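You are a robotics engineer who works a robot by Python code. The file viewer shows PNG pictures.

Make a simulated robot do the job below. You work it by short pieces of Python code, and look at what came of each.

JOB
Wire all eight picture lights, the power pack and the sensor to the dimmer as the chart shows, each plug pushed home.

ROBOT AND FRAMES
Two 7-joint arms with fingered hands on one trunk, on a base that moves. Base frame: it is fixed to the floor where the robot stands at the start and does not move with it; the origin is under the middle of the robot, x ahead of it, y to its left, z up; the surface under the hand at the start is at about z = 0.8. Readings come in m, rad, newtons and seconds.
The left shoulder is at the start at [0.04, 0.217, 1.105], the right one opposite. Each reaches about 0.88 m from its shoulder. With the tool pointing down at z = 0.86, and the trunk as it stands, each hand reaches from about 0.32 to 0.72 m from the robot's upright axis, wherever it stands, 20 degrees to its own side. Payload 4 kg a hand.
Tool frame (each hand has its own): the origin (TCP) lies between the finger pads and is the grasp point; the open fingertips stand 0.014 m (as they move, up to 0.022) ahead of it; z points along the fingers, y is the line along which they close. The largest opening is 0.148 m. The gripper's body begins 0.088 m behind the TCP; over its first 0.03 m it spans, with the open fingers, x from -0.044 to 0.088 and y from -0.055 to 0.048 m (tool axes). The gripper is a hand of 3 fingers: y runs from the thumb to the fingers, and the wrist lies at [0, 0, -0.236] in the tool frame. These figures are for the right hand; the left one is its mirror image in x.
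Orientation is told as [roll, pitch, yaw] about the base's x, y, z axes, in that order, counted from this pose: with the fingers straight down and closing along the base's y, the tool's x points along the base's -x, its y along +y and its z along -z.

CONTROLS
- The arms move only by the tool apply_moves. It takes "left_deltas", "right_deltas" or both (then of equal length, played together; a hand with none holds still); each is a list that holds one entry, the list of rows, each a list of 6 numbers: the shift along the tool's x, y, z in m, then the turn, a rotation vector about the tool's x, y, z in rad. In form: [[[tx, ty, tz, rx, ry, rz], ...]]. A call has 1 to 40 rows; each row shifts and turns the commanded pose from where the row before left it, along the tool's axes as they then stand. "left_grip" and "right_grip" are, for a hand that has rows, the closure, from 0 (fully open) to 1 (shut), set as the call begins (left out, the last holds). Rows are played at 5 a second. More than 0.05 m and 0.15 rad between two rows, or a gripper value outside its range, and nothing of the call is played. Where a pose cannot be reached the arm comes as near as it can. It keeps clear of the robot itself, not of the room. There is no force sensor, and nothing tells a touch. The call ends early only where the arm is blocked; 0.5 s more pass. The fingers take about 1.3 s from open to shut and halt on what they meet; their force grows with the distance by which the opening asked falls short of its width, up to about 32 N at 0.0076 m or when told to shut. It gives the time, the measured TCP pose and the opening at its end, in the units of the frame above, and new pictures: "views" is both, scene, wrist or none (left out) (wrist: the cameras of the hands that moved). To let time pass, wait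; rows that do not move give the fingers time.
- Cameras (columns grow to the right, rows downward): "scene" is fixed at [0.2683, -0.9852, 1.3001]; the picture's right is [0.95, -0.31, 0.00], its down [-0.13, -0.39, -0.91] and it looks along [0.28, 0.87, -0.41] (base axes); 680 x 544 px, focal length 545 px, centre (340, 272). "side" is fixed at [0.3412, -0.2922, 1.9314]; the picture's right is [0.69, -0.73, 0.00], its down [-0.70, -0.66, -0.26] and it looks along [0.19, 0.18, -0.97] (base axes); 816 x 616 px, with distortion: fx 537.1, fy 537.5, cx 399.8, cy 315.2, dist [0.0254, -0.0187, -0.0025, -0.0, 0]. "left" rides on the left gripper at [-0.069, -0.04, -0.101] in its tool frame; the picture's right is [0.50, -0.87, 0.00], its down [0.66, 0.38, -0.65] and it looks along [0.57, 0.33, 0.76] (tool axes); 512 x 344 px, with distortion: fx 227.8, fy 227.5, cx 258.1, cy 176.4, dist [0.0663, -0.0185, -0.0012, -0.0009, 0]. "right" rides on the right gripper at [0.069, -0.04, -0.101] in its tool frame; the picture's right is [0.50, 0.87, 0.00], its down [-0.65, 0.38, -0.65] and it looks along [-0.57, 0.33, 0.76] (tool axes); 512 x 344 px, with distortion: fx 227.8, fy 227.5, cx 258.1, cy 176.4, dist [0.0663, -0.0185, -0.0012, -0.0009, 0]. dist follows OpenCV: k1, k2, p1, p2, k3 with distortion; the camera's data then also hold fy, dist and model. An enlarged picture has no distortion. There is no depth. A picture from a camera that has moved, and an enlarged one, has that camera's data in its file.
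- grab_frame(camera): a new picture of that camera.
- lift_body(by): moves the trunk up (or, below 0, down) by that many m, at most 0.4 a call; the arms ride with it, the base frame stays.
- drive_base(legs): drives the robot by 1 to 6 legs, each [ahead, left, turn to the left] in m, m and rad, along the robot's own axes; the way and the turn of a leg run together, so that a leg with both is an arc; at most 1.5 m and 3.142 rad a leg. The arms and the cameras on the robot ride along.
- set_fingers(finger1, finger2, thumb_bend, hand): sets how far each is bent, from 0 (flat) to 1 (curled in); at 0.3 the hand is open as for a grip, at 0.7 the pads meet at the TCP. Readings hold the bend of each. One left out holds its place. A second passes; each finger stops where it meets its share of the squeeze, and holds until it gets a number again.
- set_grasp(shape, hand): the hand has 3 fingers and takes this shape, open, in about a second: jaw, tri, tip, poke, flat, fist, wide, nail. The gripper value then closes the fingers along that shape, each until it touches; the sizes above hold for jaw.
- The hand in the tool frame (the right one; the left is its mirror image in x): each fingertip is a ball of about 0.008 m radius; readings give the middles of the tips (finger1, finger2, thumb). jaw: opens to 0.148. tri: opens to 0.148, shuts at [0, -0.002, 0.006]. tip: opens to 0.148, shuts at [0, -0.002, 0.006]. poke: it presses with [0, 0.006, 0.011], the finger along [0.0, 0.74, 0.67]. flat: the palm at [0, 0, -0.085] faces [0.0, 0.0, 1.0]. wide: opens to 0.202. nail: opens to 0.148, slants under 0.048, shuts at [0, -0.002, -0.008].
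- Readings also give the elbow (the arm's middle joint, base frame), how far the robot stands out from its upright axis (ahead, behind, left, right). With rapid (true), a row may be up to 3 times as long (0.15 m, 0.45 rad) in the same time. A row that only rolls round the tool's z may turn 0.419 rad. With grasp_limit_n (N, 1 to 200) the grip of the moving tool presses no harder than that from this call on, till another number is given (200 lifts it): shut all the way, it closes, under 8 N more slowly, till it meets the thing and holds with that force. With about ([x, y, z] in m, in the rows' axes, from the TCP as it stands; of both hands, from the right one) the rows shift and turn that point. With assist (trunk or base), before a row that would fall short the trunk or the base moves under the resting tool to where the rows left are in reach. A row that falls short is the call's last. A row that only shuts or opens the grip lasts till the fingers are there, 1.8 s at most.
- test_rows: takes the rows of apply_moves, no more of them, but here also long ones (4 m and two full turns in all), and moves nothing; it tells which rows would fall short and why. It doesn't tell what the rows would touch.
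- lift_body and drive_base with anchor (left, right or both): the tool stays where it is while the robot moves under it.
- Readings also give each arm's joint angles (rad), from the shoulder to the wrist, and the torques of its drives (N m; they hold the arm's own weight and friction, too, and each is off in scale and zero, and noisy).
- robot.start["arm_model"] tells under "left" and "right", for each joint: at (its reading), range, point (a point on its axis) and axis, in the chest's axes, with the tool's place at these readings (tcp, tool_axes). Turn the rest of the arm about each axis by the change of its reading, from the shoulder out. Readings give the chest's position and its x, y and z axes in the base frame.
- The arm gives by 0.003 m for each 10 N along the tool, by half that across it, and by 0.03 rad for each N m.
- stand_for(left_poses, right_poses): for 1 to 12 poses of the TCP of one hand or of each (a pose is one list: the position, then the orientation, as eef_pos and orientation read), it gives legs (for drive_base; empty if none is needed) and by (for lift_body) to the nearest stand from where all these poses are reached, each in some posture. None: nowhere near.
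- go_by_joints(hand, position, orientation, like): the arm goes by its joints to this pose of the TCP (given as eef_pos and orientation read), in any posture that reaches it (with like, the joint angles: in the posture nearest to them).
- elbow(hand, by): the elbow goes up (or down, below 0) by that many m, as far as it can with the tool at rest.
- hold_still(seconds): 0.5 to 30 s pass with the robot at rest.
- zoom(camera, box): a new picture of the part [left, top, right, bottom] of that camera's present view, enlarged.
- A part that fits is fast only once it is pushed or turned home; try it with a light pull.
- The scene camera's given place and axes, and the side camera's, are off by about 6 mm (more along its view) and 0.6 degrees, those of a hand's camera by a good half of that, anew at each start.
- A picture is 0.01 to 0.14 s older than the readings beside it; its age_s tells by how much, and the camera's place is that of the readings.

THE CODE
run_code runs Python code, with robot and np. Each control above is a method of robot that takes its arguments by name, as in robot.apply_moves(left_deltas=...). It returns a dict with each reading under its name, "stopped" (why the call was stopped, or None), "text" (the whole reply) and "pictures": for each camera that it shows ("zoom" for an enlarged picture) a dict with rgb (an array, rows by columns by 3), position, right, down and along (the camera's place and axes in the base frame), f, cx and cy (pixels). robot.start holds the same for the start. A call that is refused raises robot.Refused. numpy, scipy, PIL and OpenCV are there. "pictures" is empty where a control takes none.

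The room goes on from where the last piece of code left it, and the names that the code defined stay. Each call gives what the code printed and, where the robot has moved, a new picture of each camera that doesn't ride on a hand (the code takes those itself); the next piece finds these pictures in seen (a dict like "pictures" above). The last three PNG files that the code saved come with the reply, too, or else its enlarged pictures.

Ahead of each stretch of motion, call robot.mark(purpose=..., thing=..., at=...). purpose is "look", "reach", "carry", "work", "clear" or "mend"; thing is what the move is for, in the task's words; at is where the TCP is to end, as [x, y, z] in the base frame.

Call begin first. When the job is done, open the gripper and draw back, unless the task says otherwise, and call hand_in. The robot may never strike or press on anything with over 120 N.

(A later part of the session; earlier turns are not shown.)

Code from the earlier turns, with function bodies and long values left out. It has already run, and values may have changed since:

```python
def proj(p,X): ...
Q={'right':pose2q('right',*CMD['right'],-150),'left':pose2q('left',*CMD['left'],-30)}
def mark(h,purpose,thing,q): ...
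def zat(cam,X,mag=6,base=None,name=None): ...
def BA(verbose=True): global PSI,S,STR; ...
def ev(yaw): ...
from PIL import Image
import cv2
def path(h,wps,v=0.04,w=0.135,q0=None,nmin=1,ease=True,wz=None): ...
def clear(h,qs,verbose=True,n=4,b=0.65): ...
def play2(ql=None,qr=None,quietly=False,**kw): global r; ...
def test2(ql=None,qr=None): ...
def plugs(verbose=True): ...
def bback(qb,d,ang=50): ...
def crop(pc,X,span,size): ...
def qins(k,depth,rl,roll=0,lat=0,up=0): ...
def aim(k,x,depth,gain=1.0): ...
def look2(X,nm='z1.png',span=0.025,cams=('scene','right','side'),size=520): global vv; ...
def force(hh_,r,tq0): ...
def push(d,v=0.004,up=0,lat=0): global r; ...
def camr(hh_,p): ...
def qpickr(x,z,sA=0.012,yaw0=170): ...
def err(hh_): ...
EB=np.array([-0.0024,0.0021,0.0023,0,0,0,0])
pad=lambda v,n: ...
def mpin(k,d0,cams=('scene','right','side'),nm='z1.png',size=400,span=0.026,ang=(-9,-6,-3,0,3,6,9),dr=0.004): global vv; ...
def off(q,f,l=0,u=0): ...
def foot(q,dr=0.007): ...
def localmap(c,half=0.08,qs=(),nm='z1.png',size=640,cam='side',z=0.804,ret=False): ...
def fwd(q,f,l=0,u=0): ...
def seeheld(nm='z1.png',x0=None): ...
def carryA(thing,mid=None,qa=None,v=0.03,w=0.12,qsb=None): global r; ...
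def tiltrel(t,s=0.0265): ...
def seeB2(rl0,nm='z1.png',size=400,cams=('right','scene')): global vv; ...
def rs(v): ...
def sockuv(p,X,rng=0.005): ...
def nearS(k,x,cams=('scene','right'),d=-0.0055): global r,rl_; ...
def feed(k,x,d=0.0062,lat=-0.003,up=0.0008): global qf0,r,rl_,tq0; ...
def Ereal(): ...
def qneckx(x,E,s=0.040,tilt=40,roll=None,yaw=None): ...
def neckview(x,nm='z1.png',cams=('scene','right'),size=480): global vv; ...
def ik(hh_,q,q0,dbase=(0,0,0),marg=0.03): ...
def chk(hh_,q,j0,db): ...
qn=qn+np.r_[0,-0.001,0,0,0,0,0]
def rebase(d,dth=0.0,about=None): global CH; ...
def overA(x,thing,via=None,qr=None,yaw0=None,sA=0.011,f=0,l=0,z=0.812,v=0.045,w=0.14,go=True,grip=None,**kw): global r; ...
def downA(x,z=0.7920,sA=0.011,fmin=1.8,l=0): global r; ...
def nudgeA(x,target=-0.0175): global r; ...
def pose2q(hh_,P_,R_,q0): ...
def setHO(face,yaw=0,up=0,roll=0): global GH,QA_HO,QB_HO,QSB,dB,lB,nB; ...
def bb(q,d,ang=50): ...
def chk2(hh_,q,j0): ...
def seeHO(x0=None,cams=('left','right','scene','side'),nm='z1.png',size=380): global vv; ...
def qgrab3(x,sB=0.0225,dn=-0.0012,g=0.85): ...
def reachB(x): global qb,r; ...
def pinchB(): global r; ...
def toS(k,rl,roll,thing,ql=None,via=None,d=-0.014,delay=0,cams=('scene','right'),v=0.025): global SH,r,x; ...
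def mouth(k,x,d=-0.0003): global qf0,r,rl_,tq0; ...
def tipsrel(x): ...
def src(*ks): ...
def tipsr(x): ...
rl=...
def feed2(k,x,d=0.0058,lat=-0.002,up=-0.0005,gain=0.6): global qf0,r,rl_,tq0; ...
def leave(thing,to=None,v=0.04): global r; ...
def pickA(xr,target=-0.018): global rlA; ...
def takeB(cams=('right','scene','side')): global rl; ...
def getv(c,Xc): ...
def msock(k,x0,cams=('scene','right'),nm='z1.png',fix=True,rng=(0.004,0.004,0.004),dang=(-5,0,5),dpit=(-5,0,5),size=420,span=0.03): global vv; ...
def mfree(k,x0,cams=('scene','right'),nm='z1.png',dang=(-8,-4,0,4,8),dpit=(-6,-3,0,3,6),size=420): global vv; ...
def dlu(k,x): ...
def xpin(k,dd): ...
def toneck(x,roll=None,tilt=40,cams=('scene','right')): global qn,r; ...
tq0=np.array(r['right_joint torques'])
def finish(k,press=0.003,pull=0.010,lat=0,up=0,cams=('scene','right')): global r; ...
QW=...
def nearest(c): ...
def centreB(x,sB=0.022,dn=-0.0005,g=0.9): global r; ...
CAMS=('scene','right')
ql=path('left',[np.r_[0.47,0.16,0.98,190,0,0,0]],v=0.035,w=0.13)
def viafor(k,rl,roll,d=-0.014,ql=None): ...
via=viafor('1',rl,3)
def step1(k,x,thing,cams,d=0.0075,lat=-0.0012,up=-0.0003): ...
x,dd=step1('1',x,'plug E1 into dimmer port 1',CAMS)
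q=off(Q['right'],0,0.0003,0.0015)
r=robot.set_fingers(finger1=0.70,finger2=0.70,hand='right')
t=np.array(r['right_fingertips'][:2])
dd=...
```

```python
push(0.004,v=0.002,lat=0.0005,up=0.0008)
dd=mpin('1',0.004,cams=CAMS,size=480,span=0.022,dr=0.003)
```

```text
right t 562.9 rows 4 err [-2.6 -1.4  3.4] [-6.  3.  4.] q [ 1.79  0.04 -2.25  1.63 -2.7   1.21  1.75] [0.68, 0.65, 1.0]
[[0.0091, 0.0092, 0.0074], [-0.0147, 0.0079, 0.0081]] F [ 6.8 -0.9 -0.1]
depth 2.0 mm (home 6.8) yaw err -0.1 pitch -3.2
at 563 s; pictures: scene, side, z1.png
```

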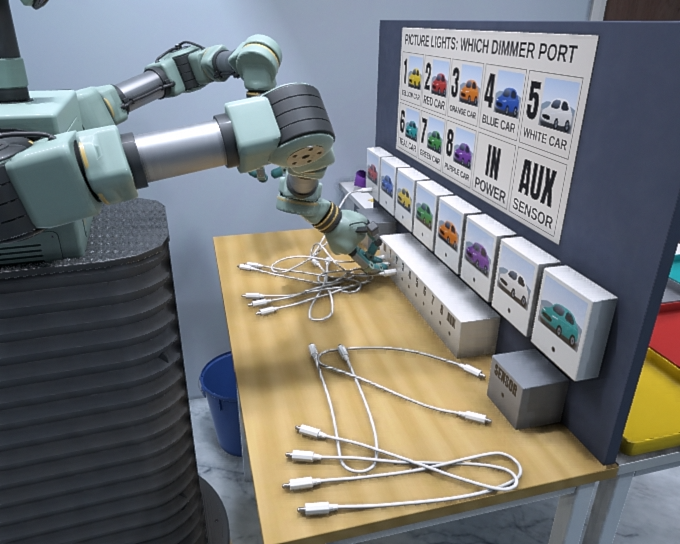

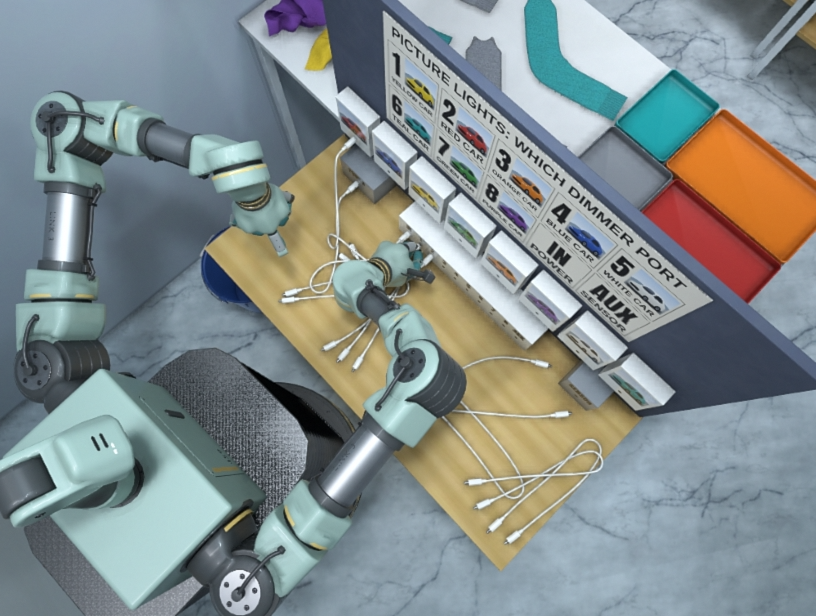

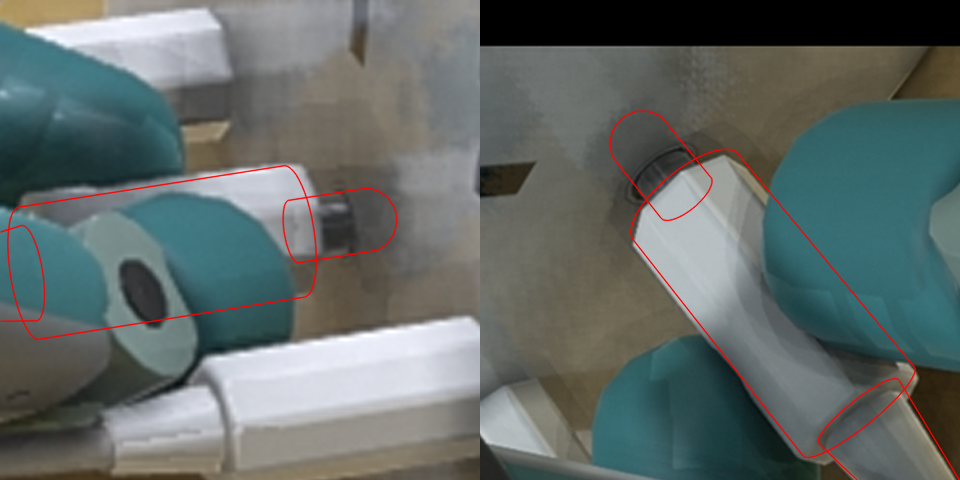

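```python
push(0.0035,v=0.002,lat=0.0,up=0.0005)
dd=mpin('1',0.004,cams=CAMS,size=480,span=0.022,dr=0.003)
```

```text
right t 563.7 rows 3 err [-1.2 -2.2  4.6] [-1.  2.  8.] q [ 1.79  0.04 -2.24  1.61 -2.69  1.2   1.74] [0.68, 0.67, 1.0]
[[0.0078, 0.0092, 0.0055], [-0.0121, 0.0041, 0.0068]] F [ 3.7 -0.8 -0.3]
depth 5.3 mm (home 6.8) yaw err 3.1 pitch 0.3
at 564 s; pictures: scene, side, z1.png
```

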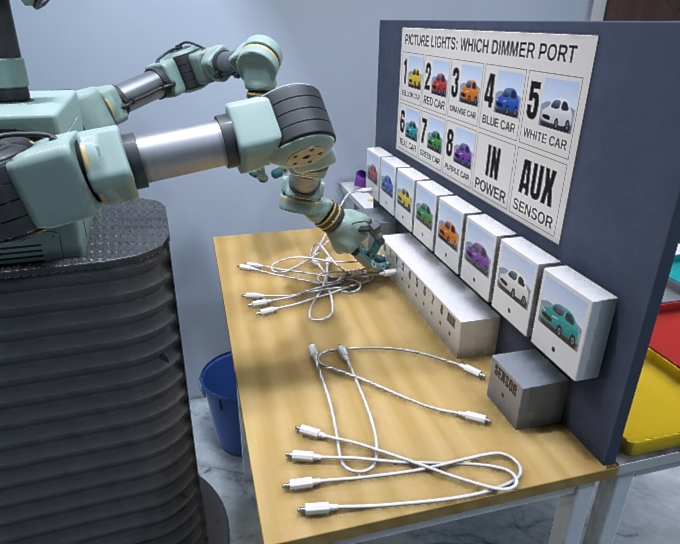

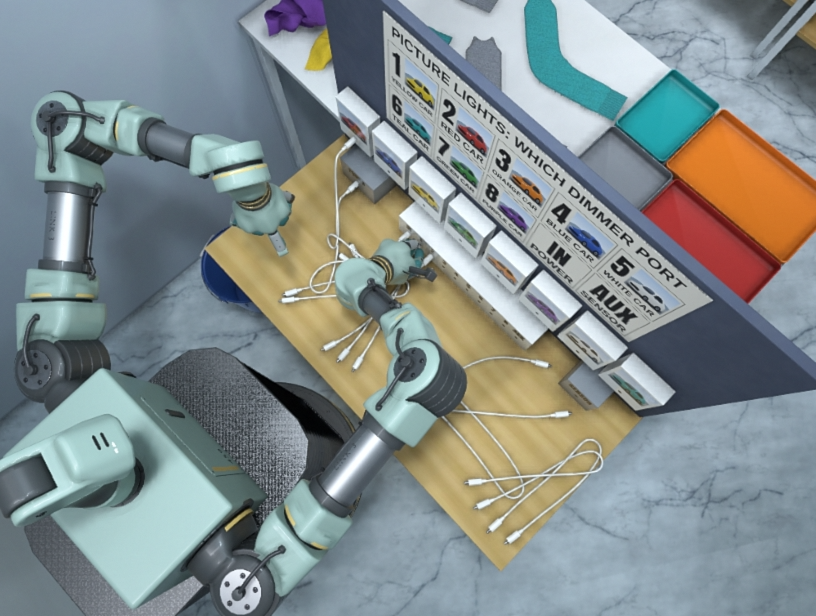

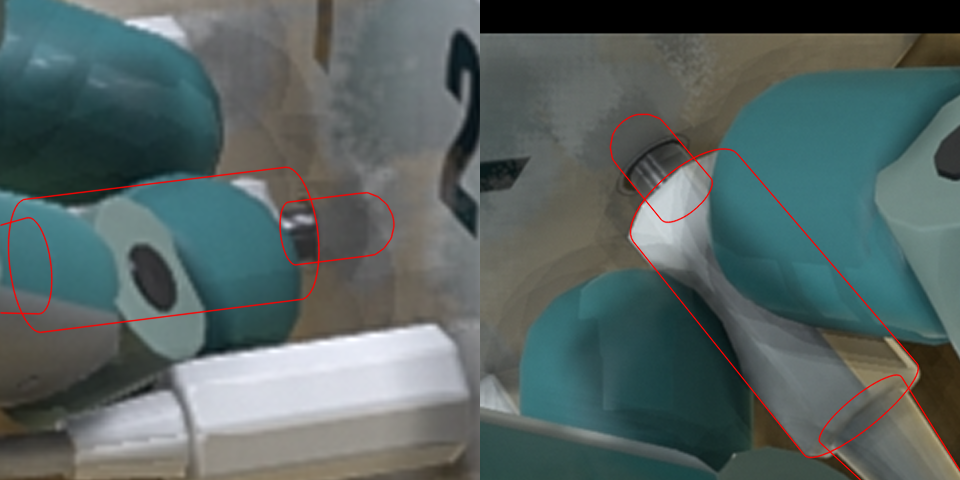

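```python
def regrip(k,cams,roll=None,tilt=40,s=0.041):
    global r,x,qn
    b=r['right_bend']; r=robot.set_fingers(finger1=0.638,finger2=0.638,hand='right')
    dd=mpin(k,0.002,cams=cams,size=400,span=0.03,dr=0.0005,ang=(-12,-9,-6,-3,0,3,6,9,12),nm='z2.png'); x=xpin(k,dd)
    qn=qneckx(x,Ereal(),s=s,tilt=tilt,roll=roll); qs=path('right',[qn],v=0.012,w=0.09); c=clear('right',[qn+EB,off(qn+EB,0.017)],n=2)
    t=test2(None,np.vstack([qs,[off(qn,0.017)]]))
    if 'every row' not in t: print(t[:300]); return False
    r=play2(None,np.vstack([qs,qs[-1:]]),quietly=True,grasp_limit_n=200)
    dd=mpin(k,0.002,cams=cams,size=400,span=0.03,dr=0.0005,ang=(-12,-9,-6,-3,0,3,6,9,12),nm='z2.png'); x=xpin(k,dd); tipsrel(x); neckview(x,cams=cams); print('err',(err('right')[:3]*1000).round(1)); return dd
dd=regrip('1',CAMS)
```

```text
depth 2.4 mm (home 6.8) yaw err 1.7 pitch -2.2
clear [('f10', 'table', 16), ('thumbk', 'dimmer', 18)]
depth 2.5 mm (home 6.8) yaw err 2.6 pitch -0.5
tips in plug frame (s from face, left, up) [[39.6, -16.6, -8.8], [36.4, 19.5, -4.2], [79.7, 3.5, 17.0]]
err [ 1.6 -1.1  5.7]
at 567 s; pictures: scene, side, z2.png, z1.png
```

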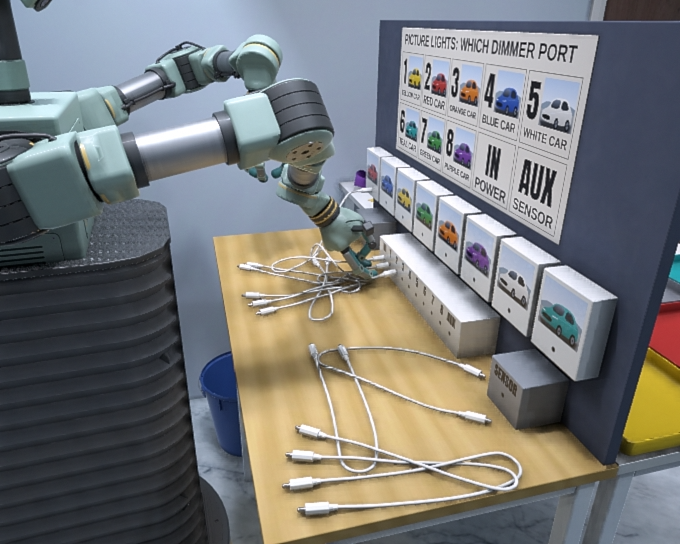

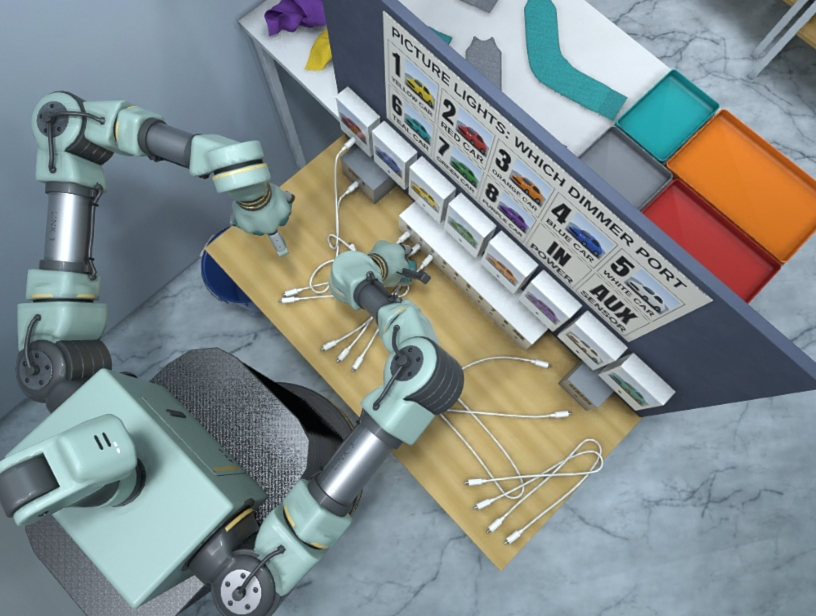

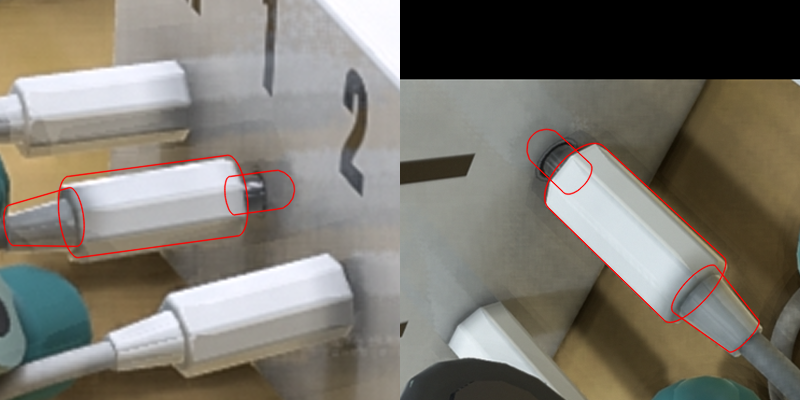

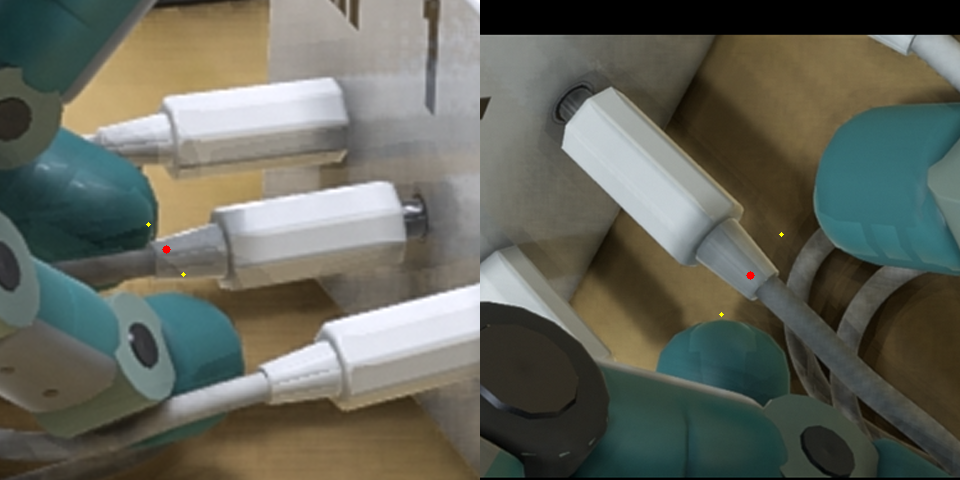

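```python
def closeN():
    global r,tq0
    tq0=np.array(r['right_joint torques']); r=robot.set_fingers(finger1=0.70,finger2=0.70,hand='right'); print(r['right_fingertips'][:2],force('right',r,tq0))
def corr(dd,g): return dict(lat=float(np.clip(g*0.033*np.radians(dd[1]),-0.003,0.003)),up=float(np.clip(-g*0.033*np.radians(dd[2]),-0.003,0.003)))
WA=(-12,-9,-6,-3,0,3,6,9,12)
closeN(); push(0.008,v=0.004,**corr(dd,0.9)); dd=mpin('1',0.004,cams=CAMS,size=480,span=0.026,dr=0.003,ang=WA)
```

```text
[[0.0088, 0.0029, 0.007], [-0.009, 0.0038, 0.0057]] [ 4.9 -0.4  0.1]
right t 569.1 rows 3 err [-2.7 -2.2  3.8] [-6. -1.  5.] q [ 1.8   0.02 -2.2   1.57 -2.45  1.17  1.63] [0.68, 0.7, 1.0]
[[0.0109, 0.0036, 0.0064], [-0.0074, 0.0045, 0.0064]] F [ 8.  -0.8  2.8]
depth 6.3 mm (home 6.8) yaw err 4.4 pitch 4.5
at 569 s; pictures: scene, side, z1.png
```

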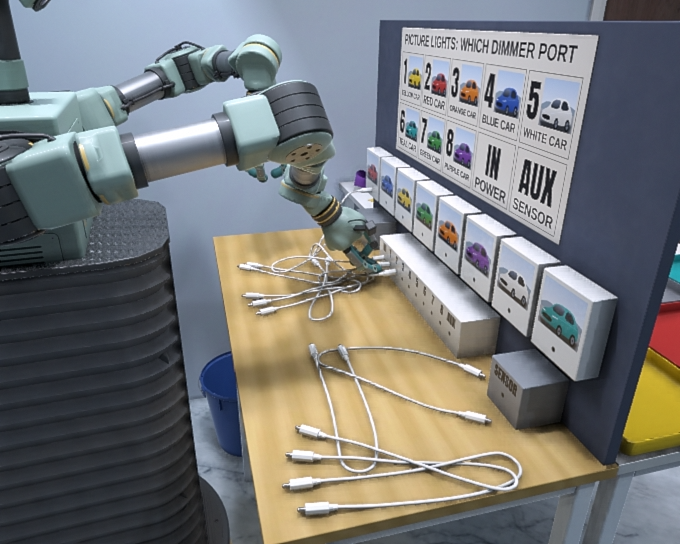

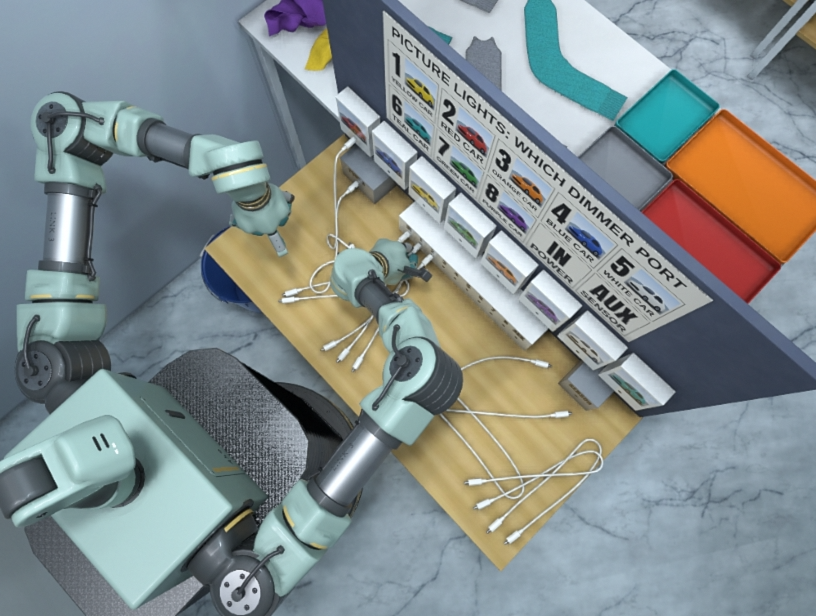

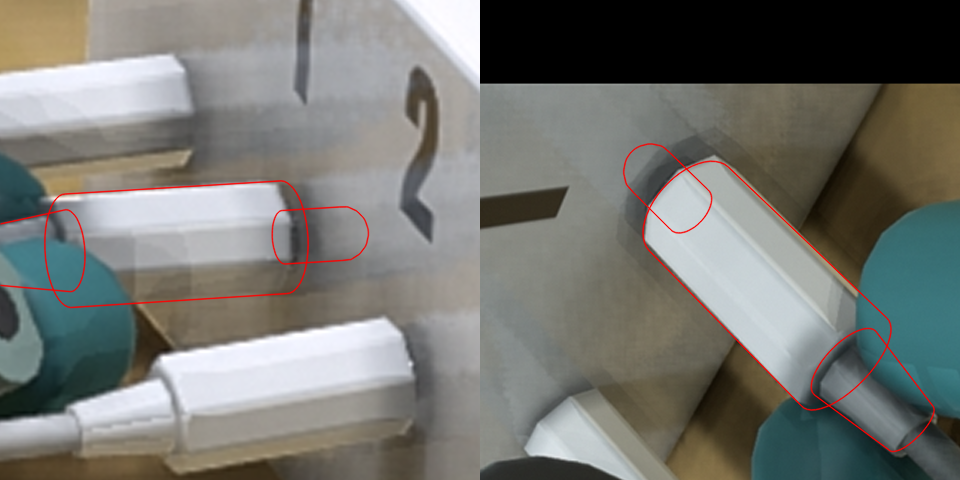

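```python
push(0.0035,v=0.003,**corr(dd,0.5)); dd=mpin('1',0.006,cams=CAMS,size=560,span=0.03,dr=0.002,ang=WA); look2(S['1']-0.012*ev(PSI),span=0.03,cams=CAMS,size=640,nm='z2.png')
```

```text
right t 570.4 rows 3 err [ 1.8 -3.9  2.7] [-2.  1.  2.] q [ 1.8   0.02 -2.2   1.55 -2.45  1.16  1.62] [0.7, 0.68, 1.0]
[[0.0031, 0.0107, 0.0061], [-0.0083, 0.0094, 0.0057]] F [3.4 1.3 2. ]
depth 7.5 mm (home 6.8) yaw err -2.1 pitch -1.1
at 570 s; pictures: scene, side, z1.png, z2.png
```

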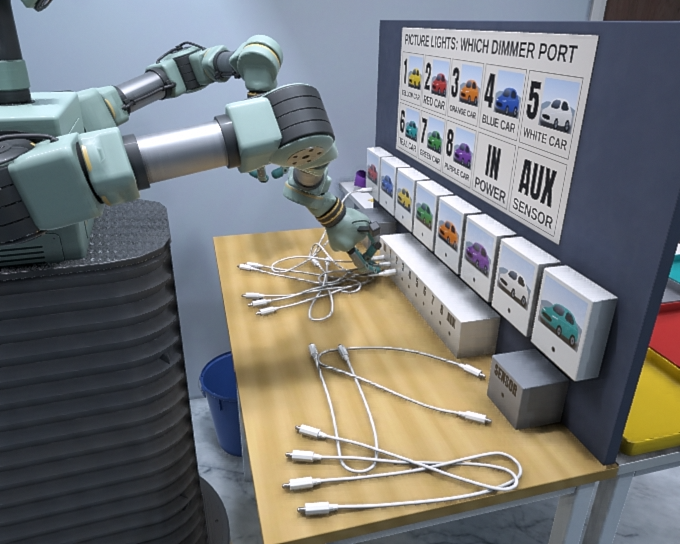

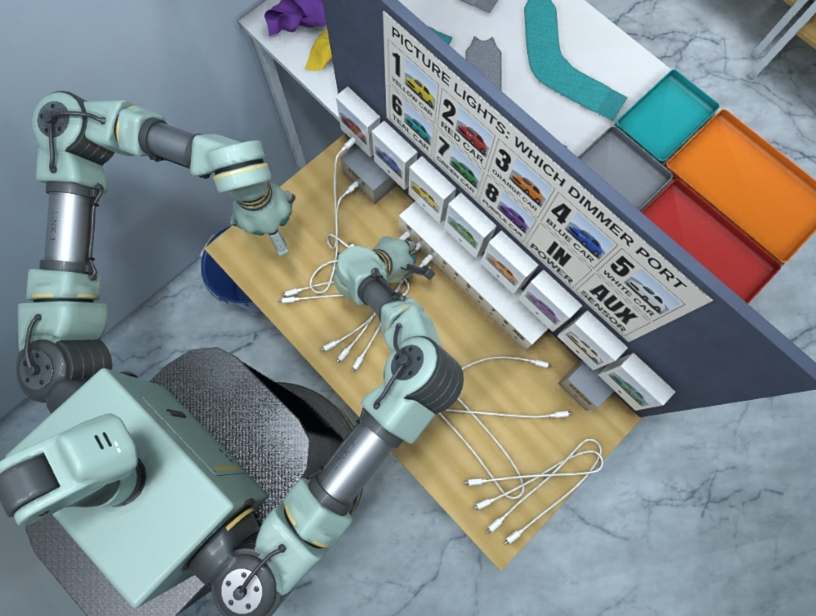

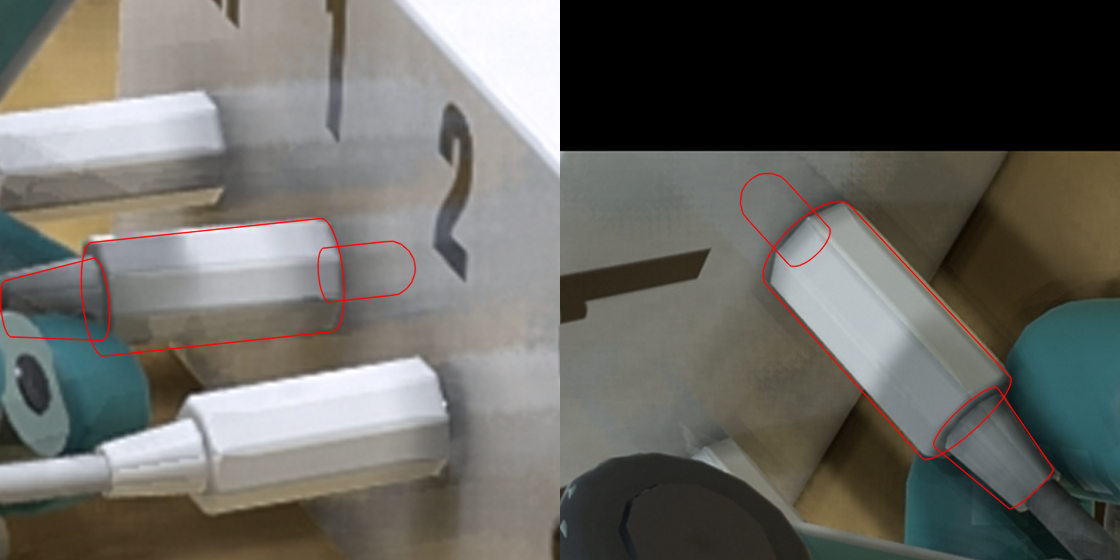

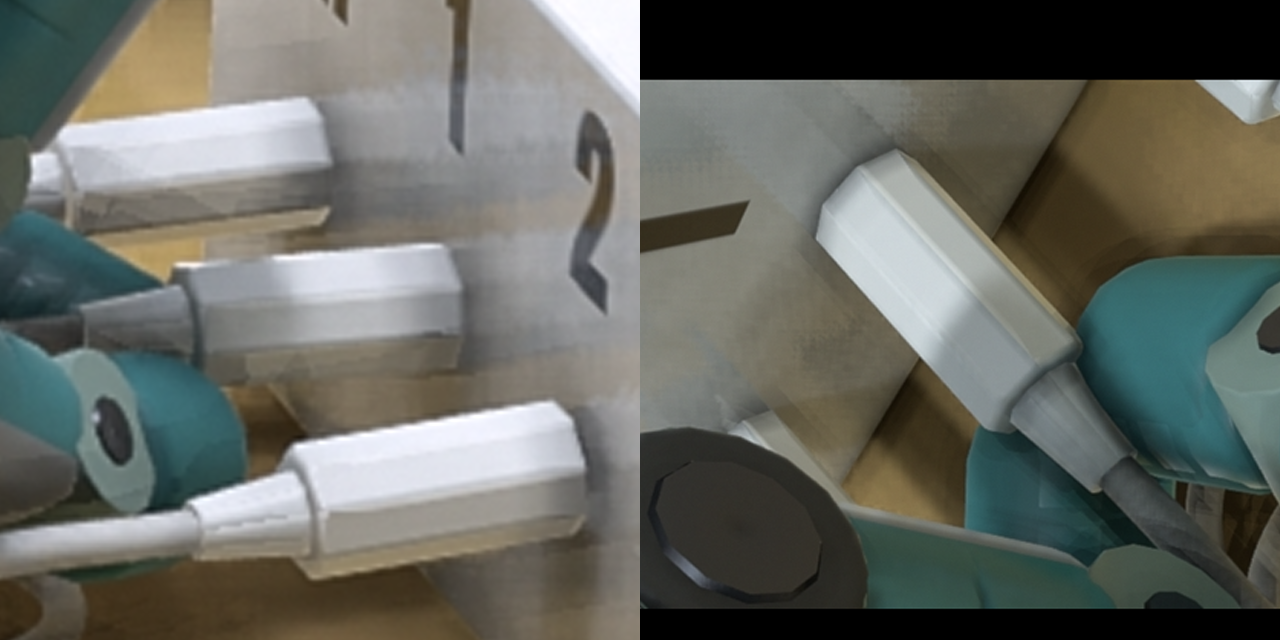

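```python
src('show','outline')
def homeview(ks,cam='scene',nm='z1.png',size=420,span=0.02):
    ims=[]
    for k in ks:
        X=S[k]-0.008*ev(PSI); p=getv(cam,X) if cam in('scene','side') else camr(cam,zat(cam,X,5)); cp=crop(p,X,span,size); im=cp['rgb'].copy()
        an=np.linspace(0,2*np.pi,40); U=np.outer(np.cos(an),ev(PSI+90))+np.outer(np.sin(an),[0,0,1.])
        for dep,rad,col in ((0,0.006,(255,0,0)),(-0.0255,0.006,(0,0,255))):
            for u in proj(cp,S[k]+dep*ev(PSI)+rad*U): cv2.circle(im,(int(round(u[0])),int(round(u[1]))),1,col,-1)
        cv2.putText(im,k,(5,20),0,0.7,(255,0,0),2); ims.append(im)
    Image.fromarray(np.hstack(ims)).save(nm)
homeview(['IN','1','2'],size=520,span=0.022)
```

```text
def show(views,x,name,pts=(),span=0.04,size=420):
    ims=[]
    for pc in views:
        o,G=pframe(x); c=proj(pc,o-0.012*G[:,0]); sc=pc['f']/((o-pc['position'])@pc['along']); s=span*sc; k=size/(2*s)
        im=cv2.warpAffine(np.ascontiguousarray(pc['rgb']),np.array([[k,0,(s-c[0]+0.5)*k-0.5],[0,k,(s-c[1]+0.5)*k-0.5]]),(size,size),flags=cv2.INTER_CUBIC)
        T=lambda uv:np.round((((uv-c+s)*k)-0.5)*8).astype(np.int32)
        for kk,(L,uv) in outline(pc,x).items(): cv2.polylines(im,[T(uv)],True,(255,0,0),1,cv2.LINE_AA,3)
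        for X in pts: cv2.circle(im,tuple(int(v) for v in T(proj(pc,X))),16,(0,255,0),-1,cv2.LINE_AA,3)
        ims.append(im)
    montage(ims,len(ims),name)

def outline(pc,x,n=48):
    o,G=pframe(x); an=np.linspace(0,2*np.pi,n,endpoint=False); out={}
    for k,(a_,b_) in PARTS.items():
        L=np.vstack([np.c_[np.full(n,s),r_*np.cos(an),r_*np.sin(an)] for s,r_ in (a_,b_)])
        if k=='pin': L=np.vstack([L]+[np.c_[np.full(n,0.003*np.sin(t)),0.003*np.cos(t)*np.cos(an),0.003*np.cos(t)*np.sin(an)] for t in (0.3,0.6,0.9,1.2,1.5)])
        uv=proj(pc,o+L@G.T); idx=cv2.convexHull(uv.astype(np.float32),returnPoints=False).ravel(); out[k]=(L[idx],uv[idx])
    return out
at 570 s; pictures: z1.png
```

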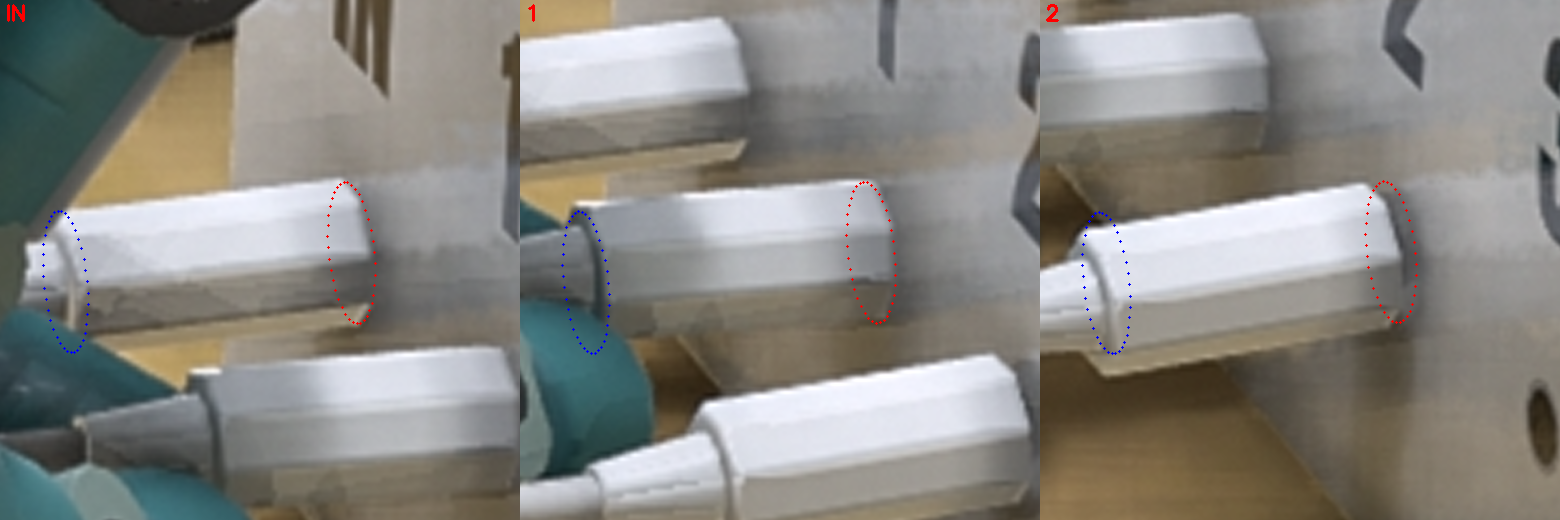

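```python
k='2'; q=Q['right'].copy()
r=robot.set_fingers(finger1=0.655,finger2=0.655,hand='right')
x=xpin('2',(0.0058,0,-3)); qn=qneckx(x,Ereal(),s=0.043,tilt=36,roll=18)
mark('right','mend','plug B2 in dimmer port 2',qn)
w1=off(q,-0.008,0,0.022); w1[4]=37; w2=bback(qn,0.024,ang=10)
qs=path('right',[w1,w2,qn],v=0.012,w=0.09); clear('right',[a+EB for a in qs]+[off(qn+EB,0.01)]); t=test2(None,qs); print(t[:200])
if 'every row' in t:
    r=play2(None,np.vstack([qs,qs[-1:]]),quietly=True)
    dd=mpin('2',0.0058,cams=CAMS,size=400,span=0.03,dr=0.001,ang=WA,nm='z2.png'); x=xpin(k,dd); tipsrel(x); neckview(x,cams=CAMS); print('err',(err('right')[:3]*1000).round(1))
```

```text
clear [('f10', 'table', 12), ('f11', 'table', 16), ('thumbk', 'dimmer', 20), ('f20', 'table', 24)]
every row is in reach
depth 5.5 mm (home 6.8) yaw err 4.8 pitch -0.2
tips in plug frame (s from face, left, up) [[39.9, -8.3, -10.1], [38.3, 19.1, -0.3], [80.7, 0.9, 17.3]]
err [ 0.8 -1.6  3.6]
at 574 s; pictures: scene, side, z2.png, z1.png
```

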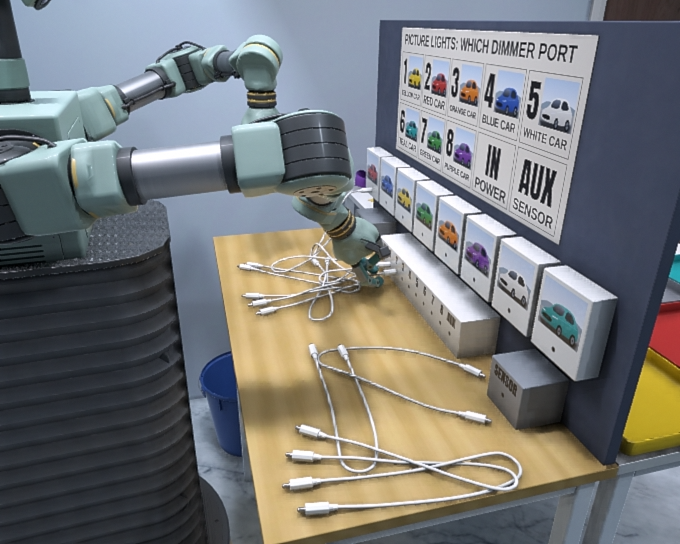

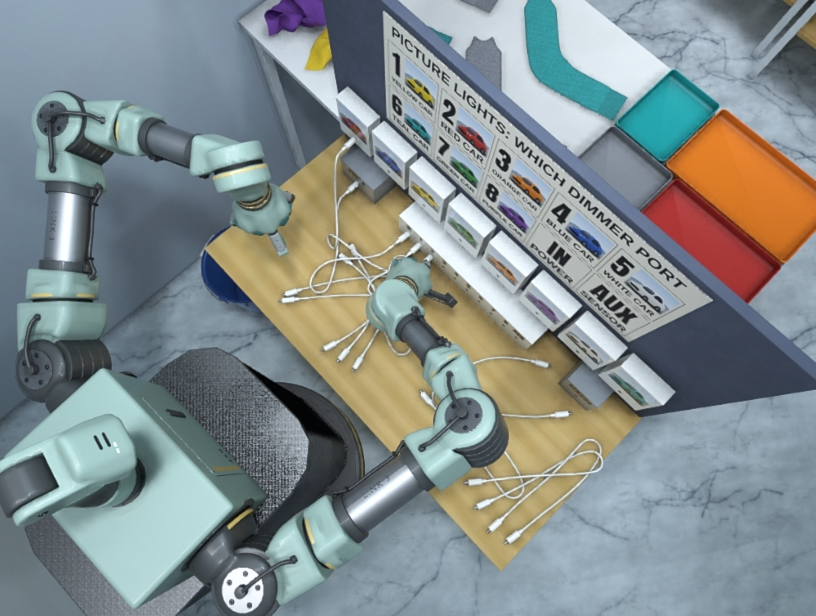

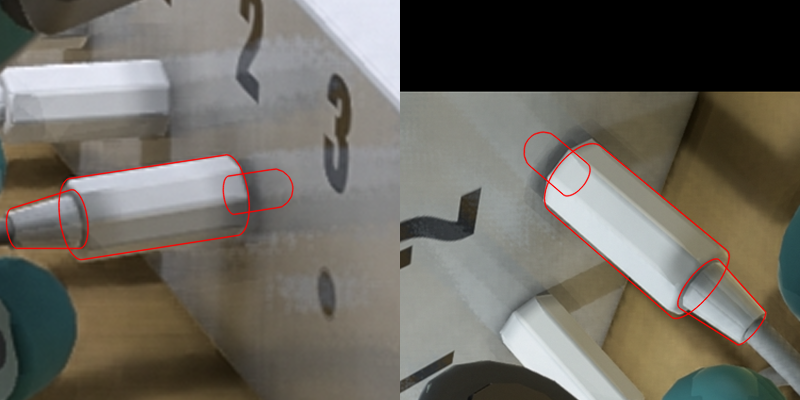

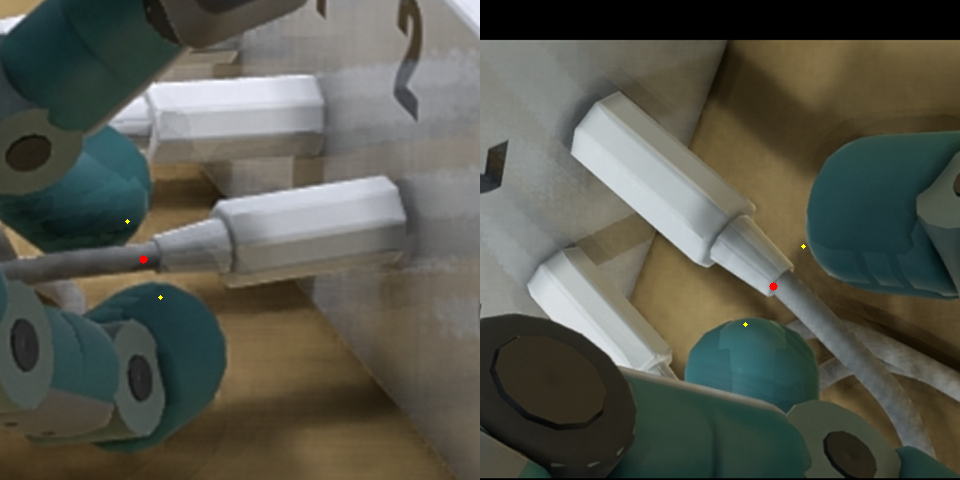

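```python
closeN(); push(0.0105,v=0.004,lat=0.0012,up=0.0008); homeview(['IN','1','2'],size=480,span=0.022); look2(S['2']-0.016*ev(PSI),span=0.028,cams=CAMS,size=420,nm='z2.png')
```

```text
[[0.0078, 0.0031, 0.0071], [-0.008, 0.0026, 0.0074]] [ 5.   0.4 -0.4]
right t 576.9 rows 5 err [-1.7 -1.   5.3] [-4.  2.  1.] q [ 1.74  0.29 -2.1   1.69 -2.52  0.96  1.72] [0.68, 0.68, 1.0]
[[0.0082, 0.0044, 0.0071], [-0.0086, 0.005, 0.0067]] F [ 7.1 -0.9  2.6]
at 577 s; pictures: scene, side, z1.png, z2.png
```

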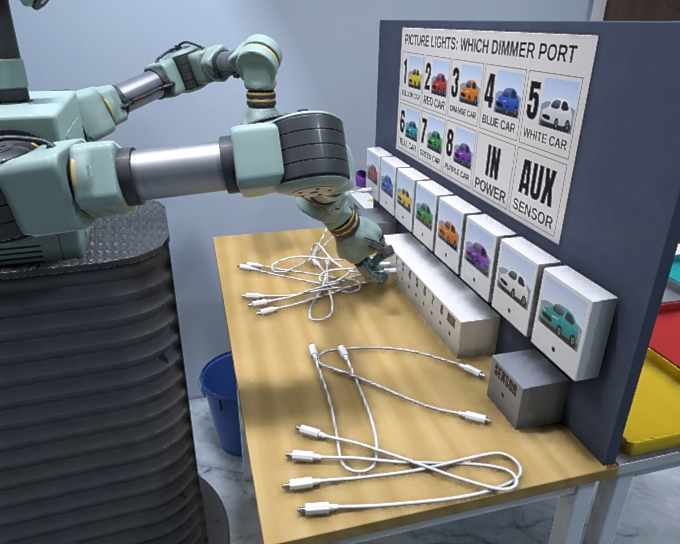

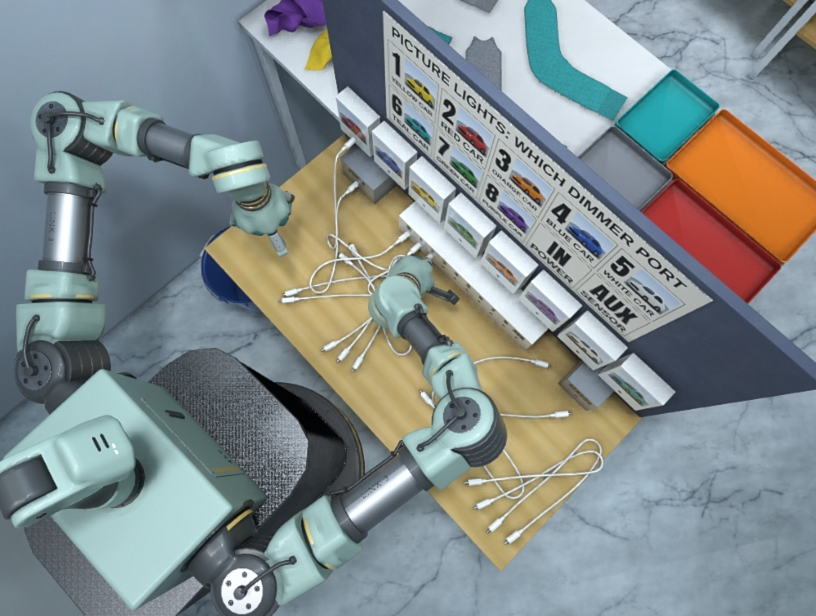

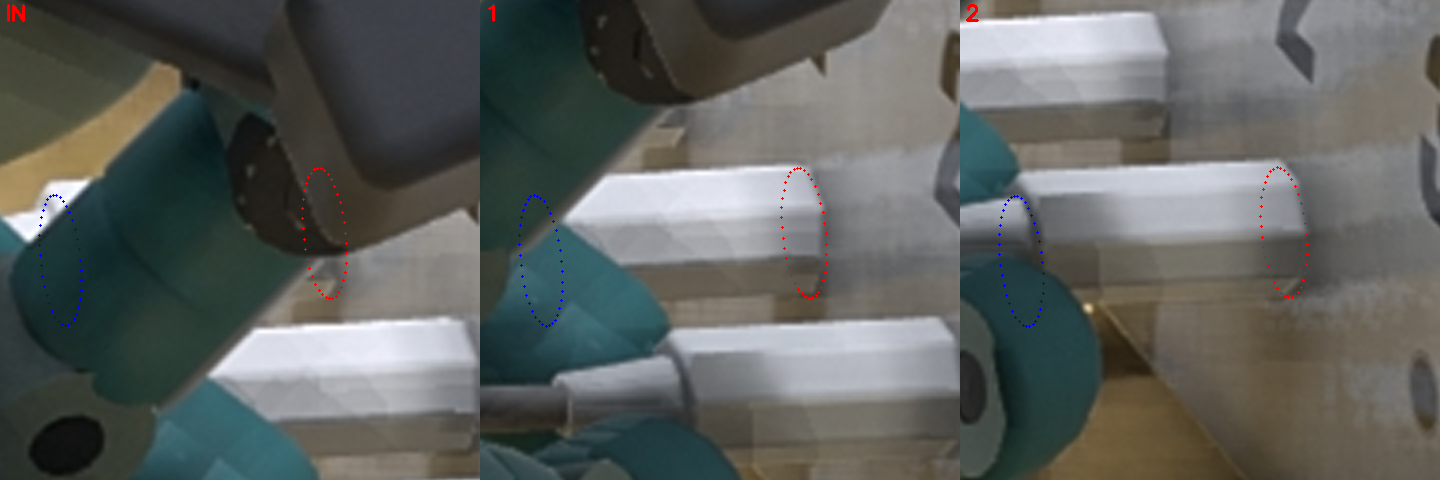

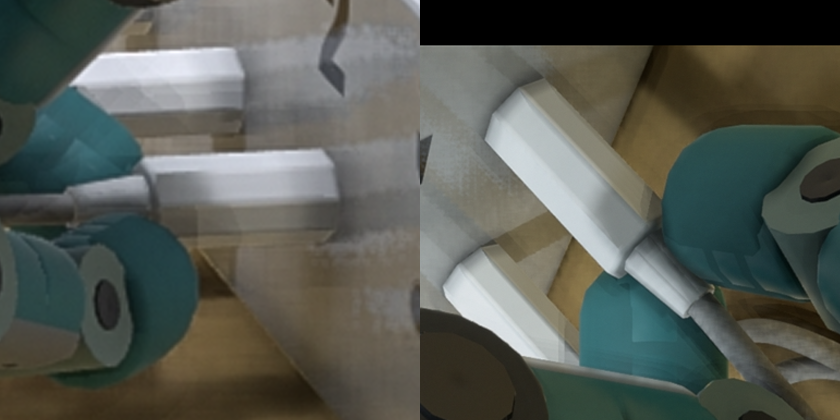

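```python
push(0.0015,v=0.002,up=-0.0018)
EB=np.array([-0.0012,-0.0003,0.0022,0,0,0,0])
def leave2(thing,to,ang=20,o=0.645,v=0.045):
    global r
    q=Q['right'].copy(); mark('right','clear',thing,to); r=play2(None,[off(q,-0.003),off(q,-0.006)],quietly=True)
    r=robot.set_fingers(finger1=o,finger2=o,hand='right'); q=Q['right'].copy(); b=bback(q,0.035,ang=ang)
    mid=np.r_[0.4*b[:2]+0.6*to[:2],0.4*b[2]+0.6*to[2],0.5*(b[3:]+to[3:])]
    for dt in (0,-8,-14):
        m=mid.copy(); m[4]+=dt; qs=np.vstack([[bback(q,0.012,ang=ang)],path('right',[b,m,to],q0=bback(q,0.012,ang=ang),v=v,w=0.13)])
        if 'every row' in test2(None,qs): return qs
qr=leave2('plugs in dimmer ports 1 and 2',QW)
r=play2(None,qr,quietly=True); homeview(['IN','1','2'],size=360,span=0.022,nm='z2.png'); localmap((0.53,0.0),0.19,size=1000)
```

```text
right t 577.8 rows 3 err [-2.9 -0.8  3.3] [-7. -1.  2.] q [ 1.73  0.29 -2.1   1.68 -2.52  0.96  1.72] [0.69, 0.7, 1.0]
[[0.009, 0.0038, 0.0047], [-0.0078, 0.004, 0.0056]] F [ 9.8 -1.9  2.4]
at 583 s; pictures: scene, side, z2.png, z1.png
```

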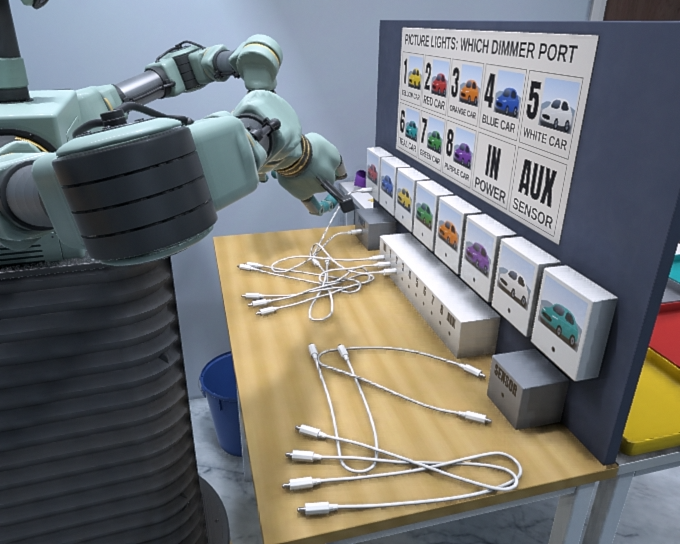

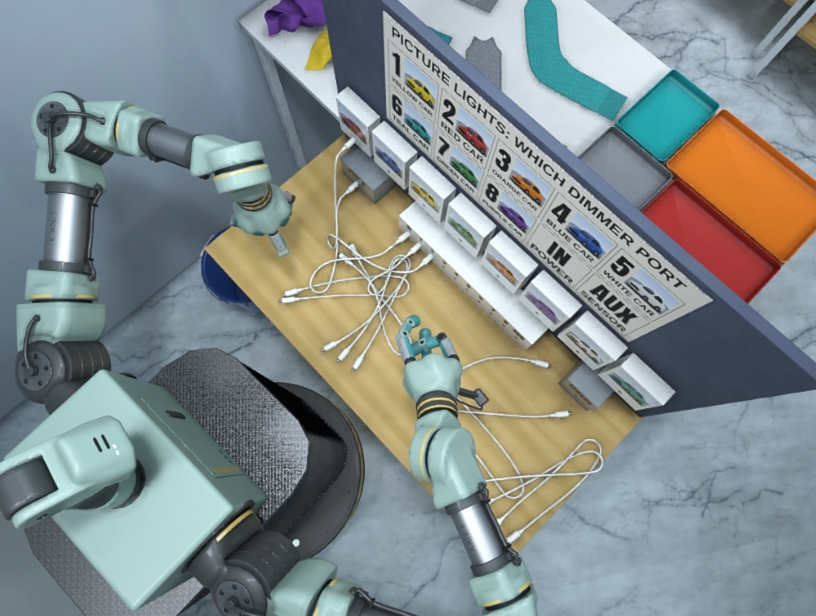

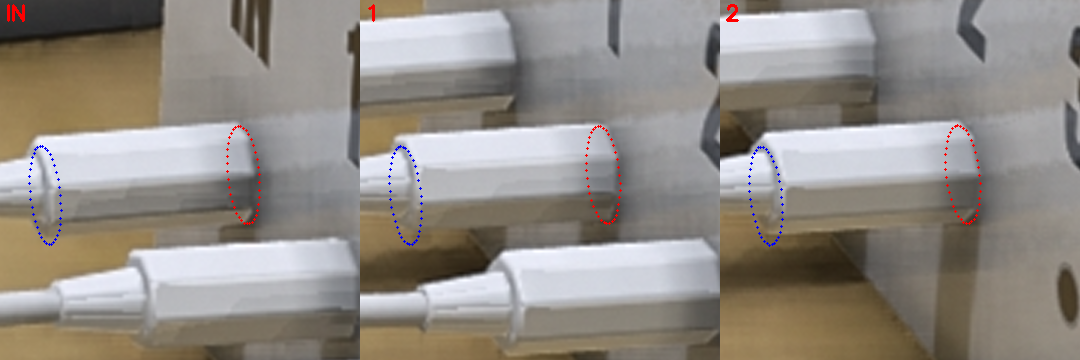

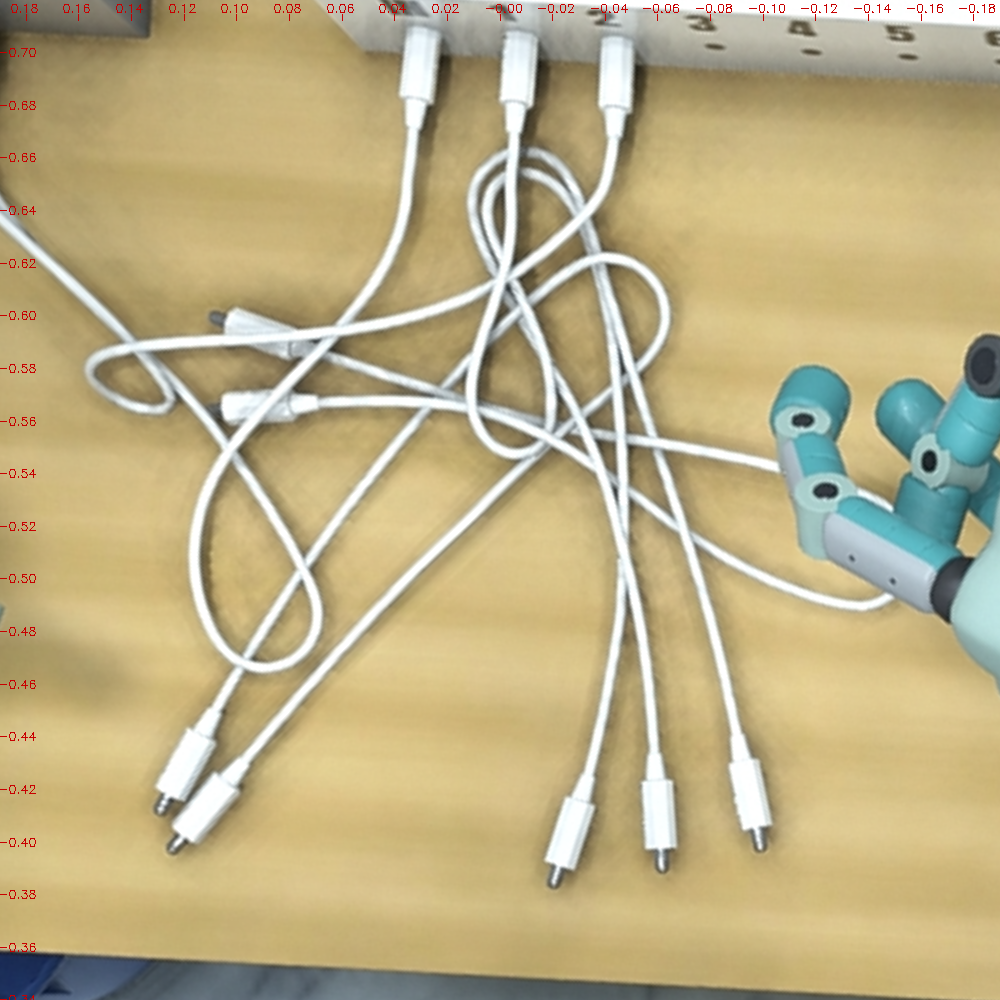

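```python
PL=plugs(False); x=nearest([0.385,-0.021]); print(x)
a=localmap((0.60,-0.02),0.07,size=760,ret=True); b=localmap((0.46,-0.04),0.085,[qpickr(x,0.8,0.011,260)],size=760,ret=True); Image.fromarray(np.hstack([a,b])).save('z1.png')
p=zat('scene',np.array([0.56,-0.02,0.82]),4.5); Image.fromarray(cv2.resize(p['rgb'],None,fx=1.4,fy=1.4,interpolation=cv2.INTER_CUBIC)).save('z2.png')
```

```text
[  0.3845  -0.0218   0.8067 161.9518  -0.004 ]
at 583 s; pictures: z1.png, z2.png
```

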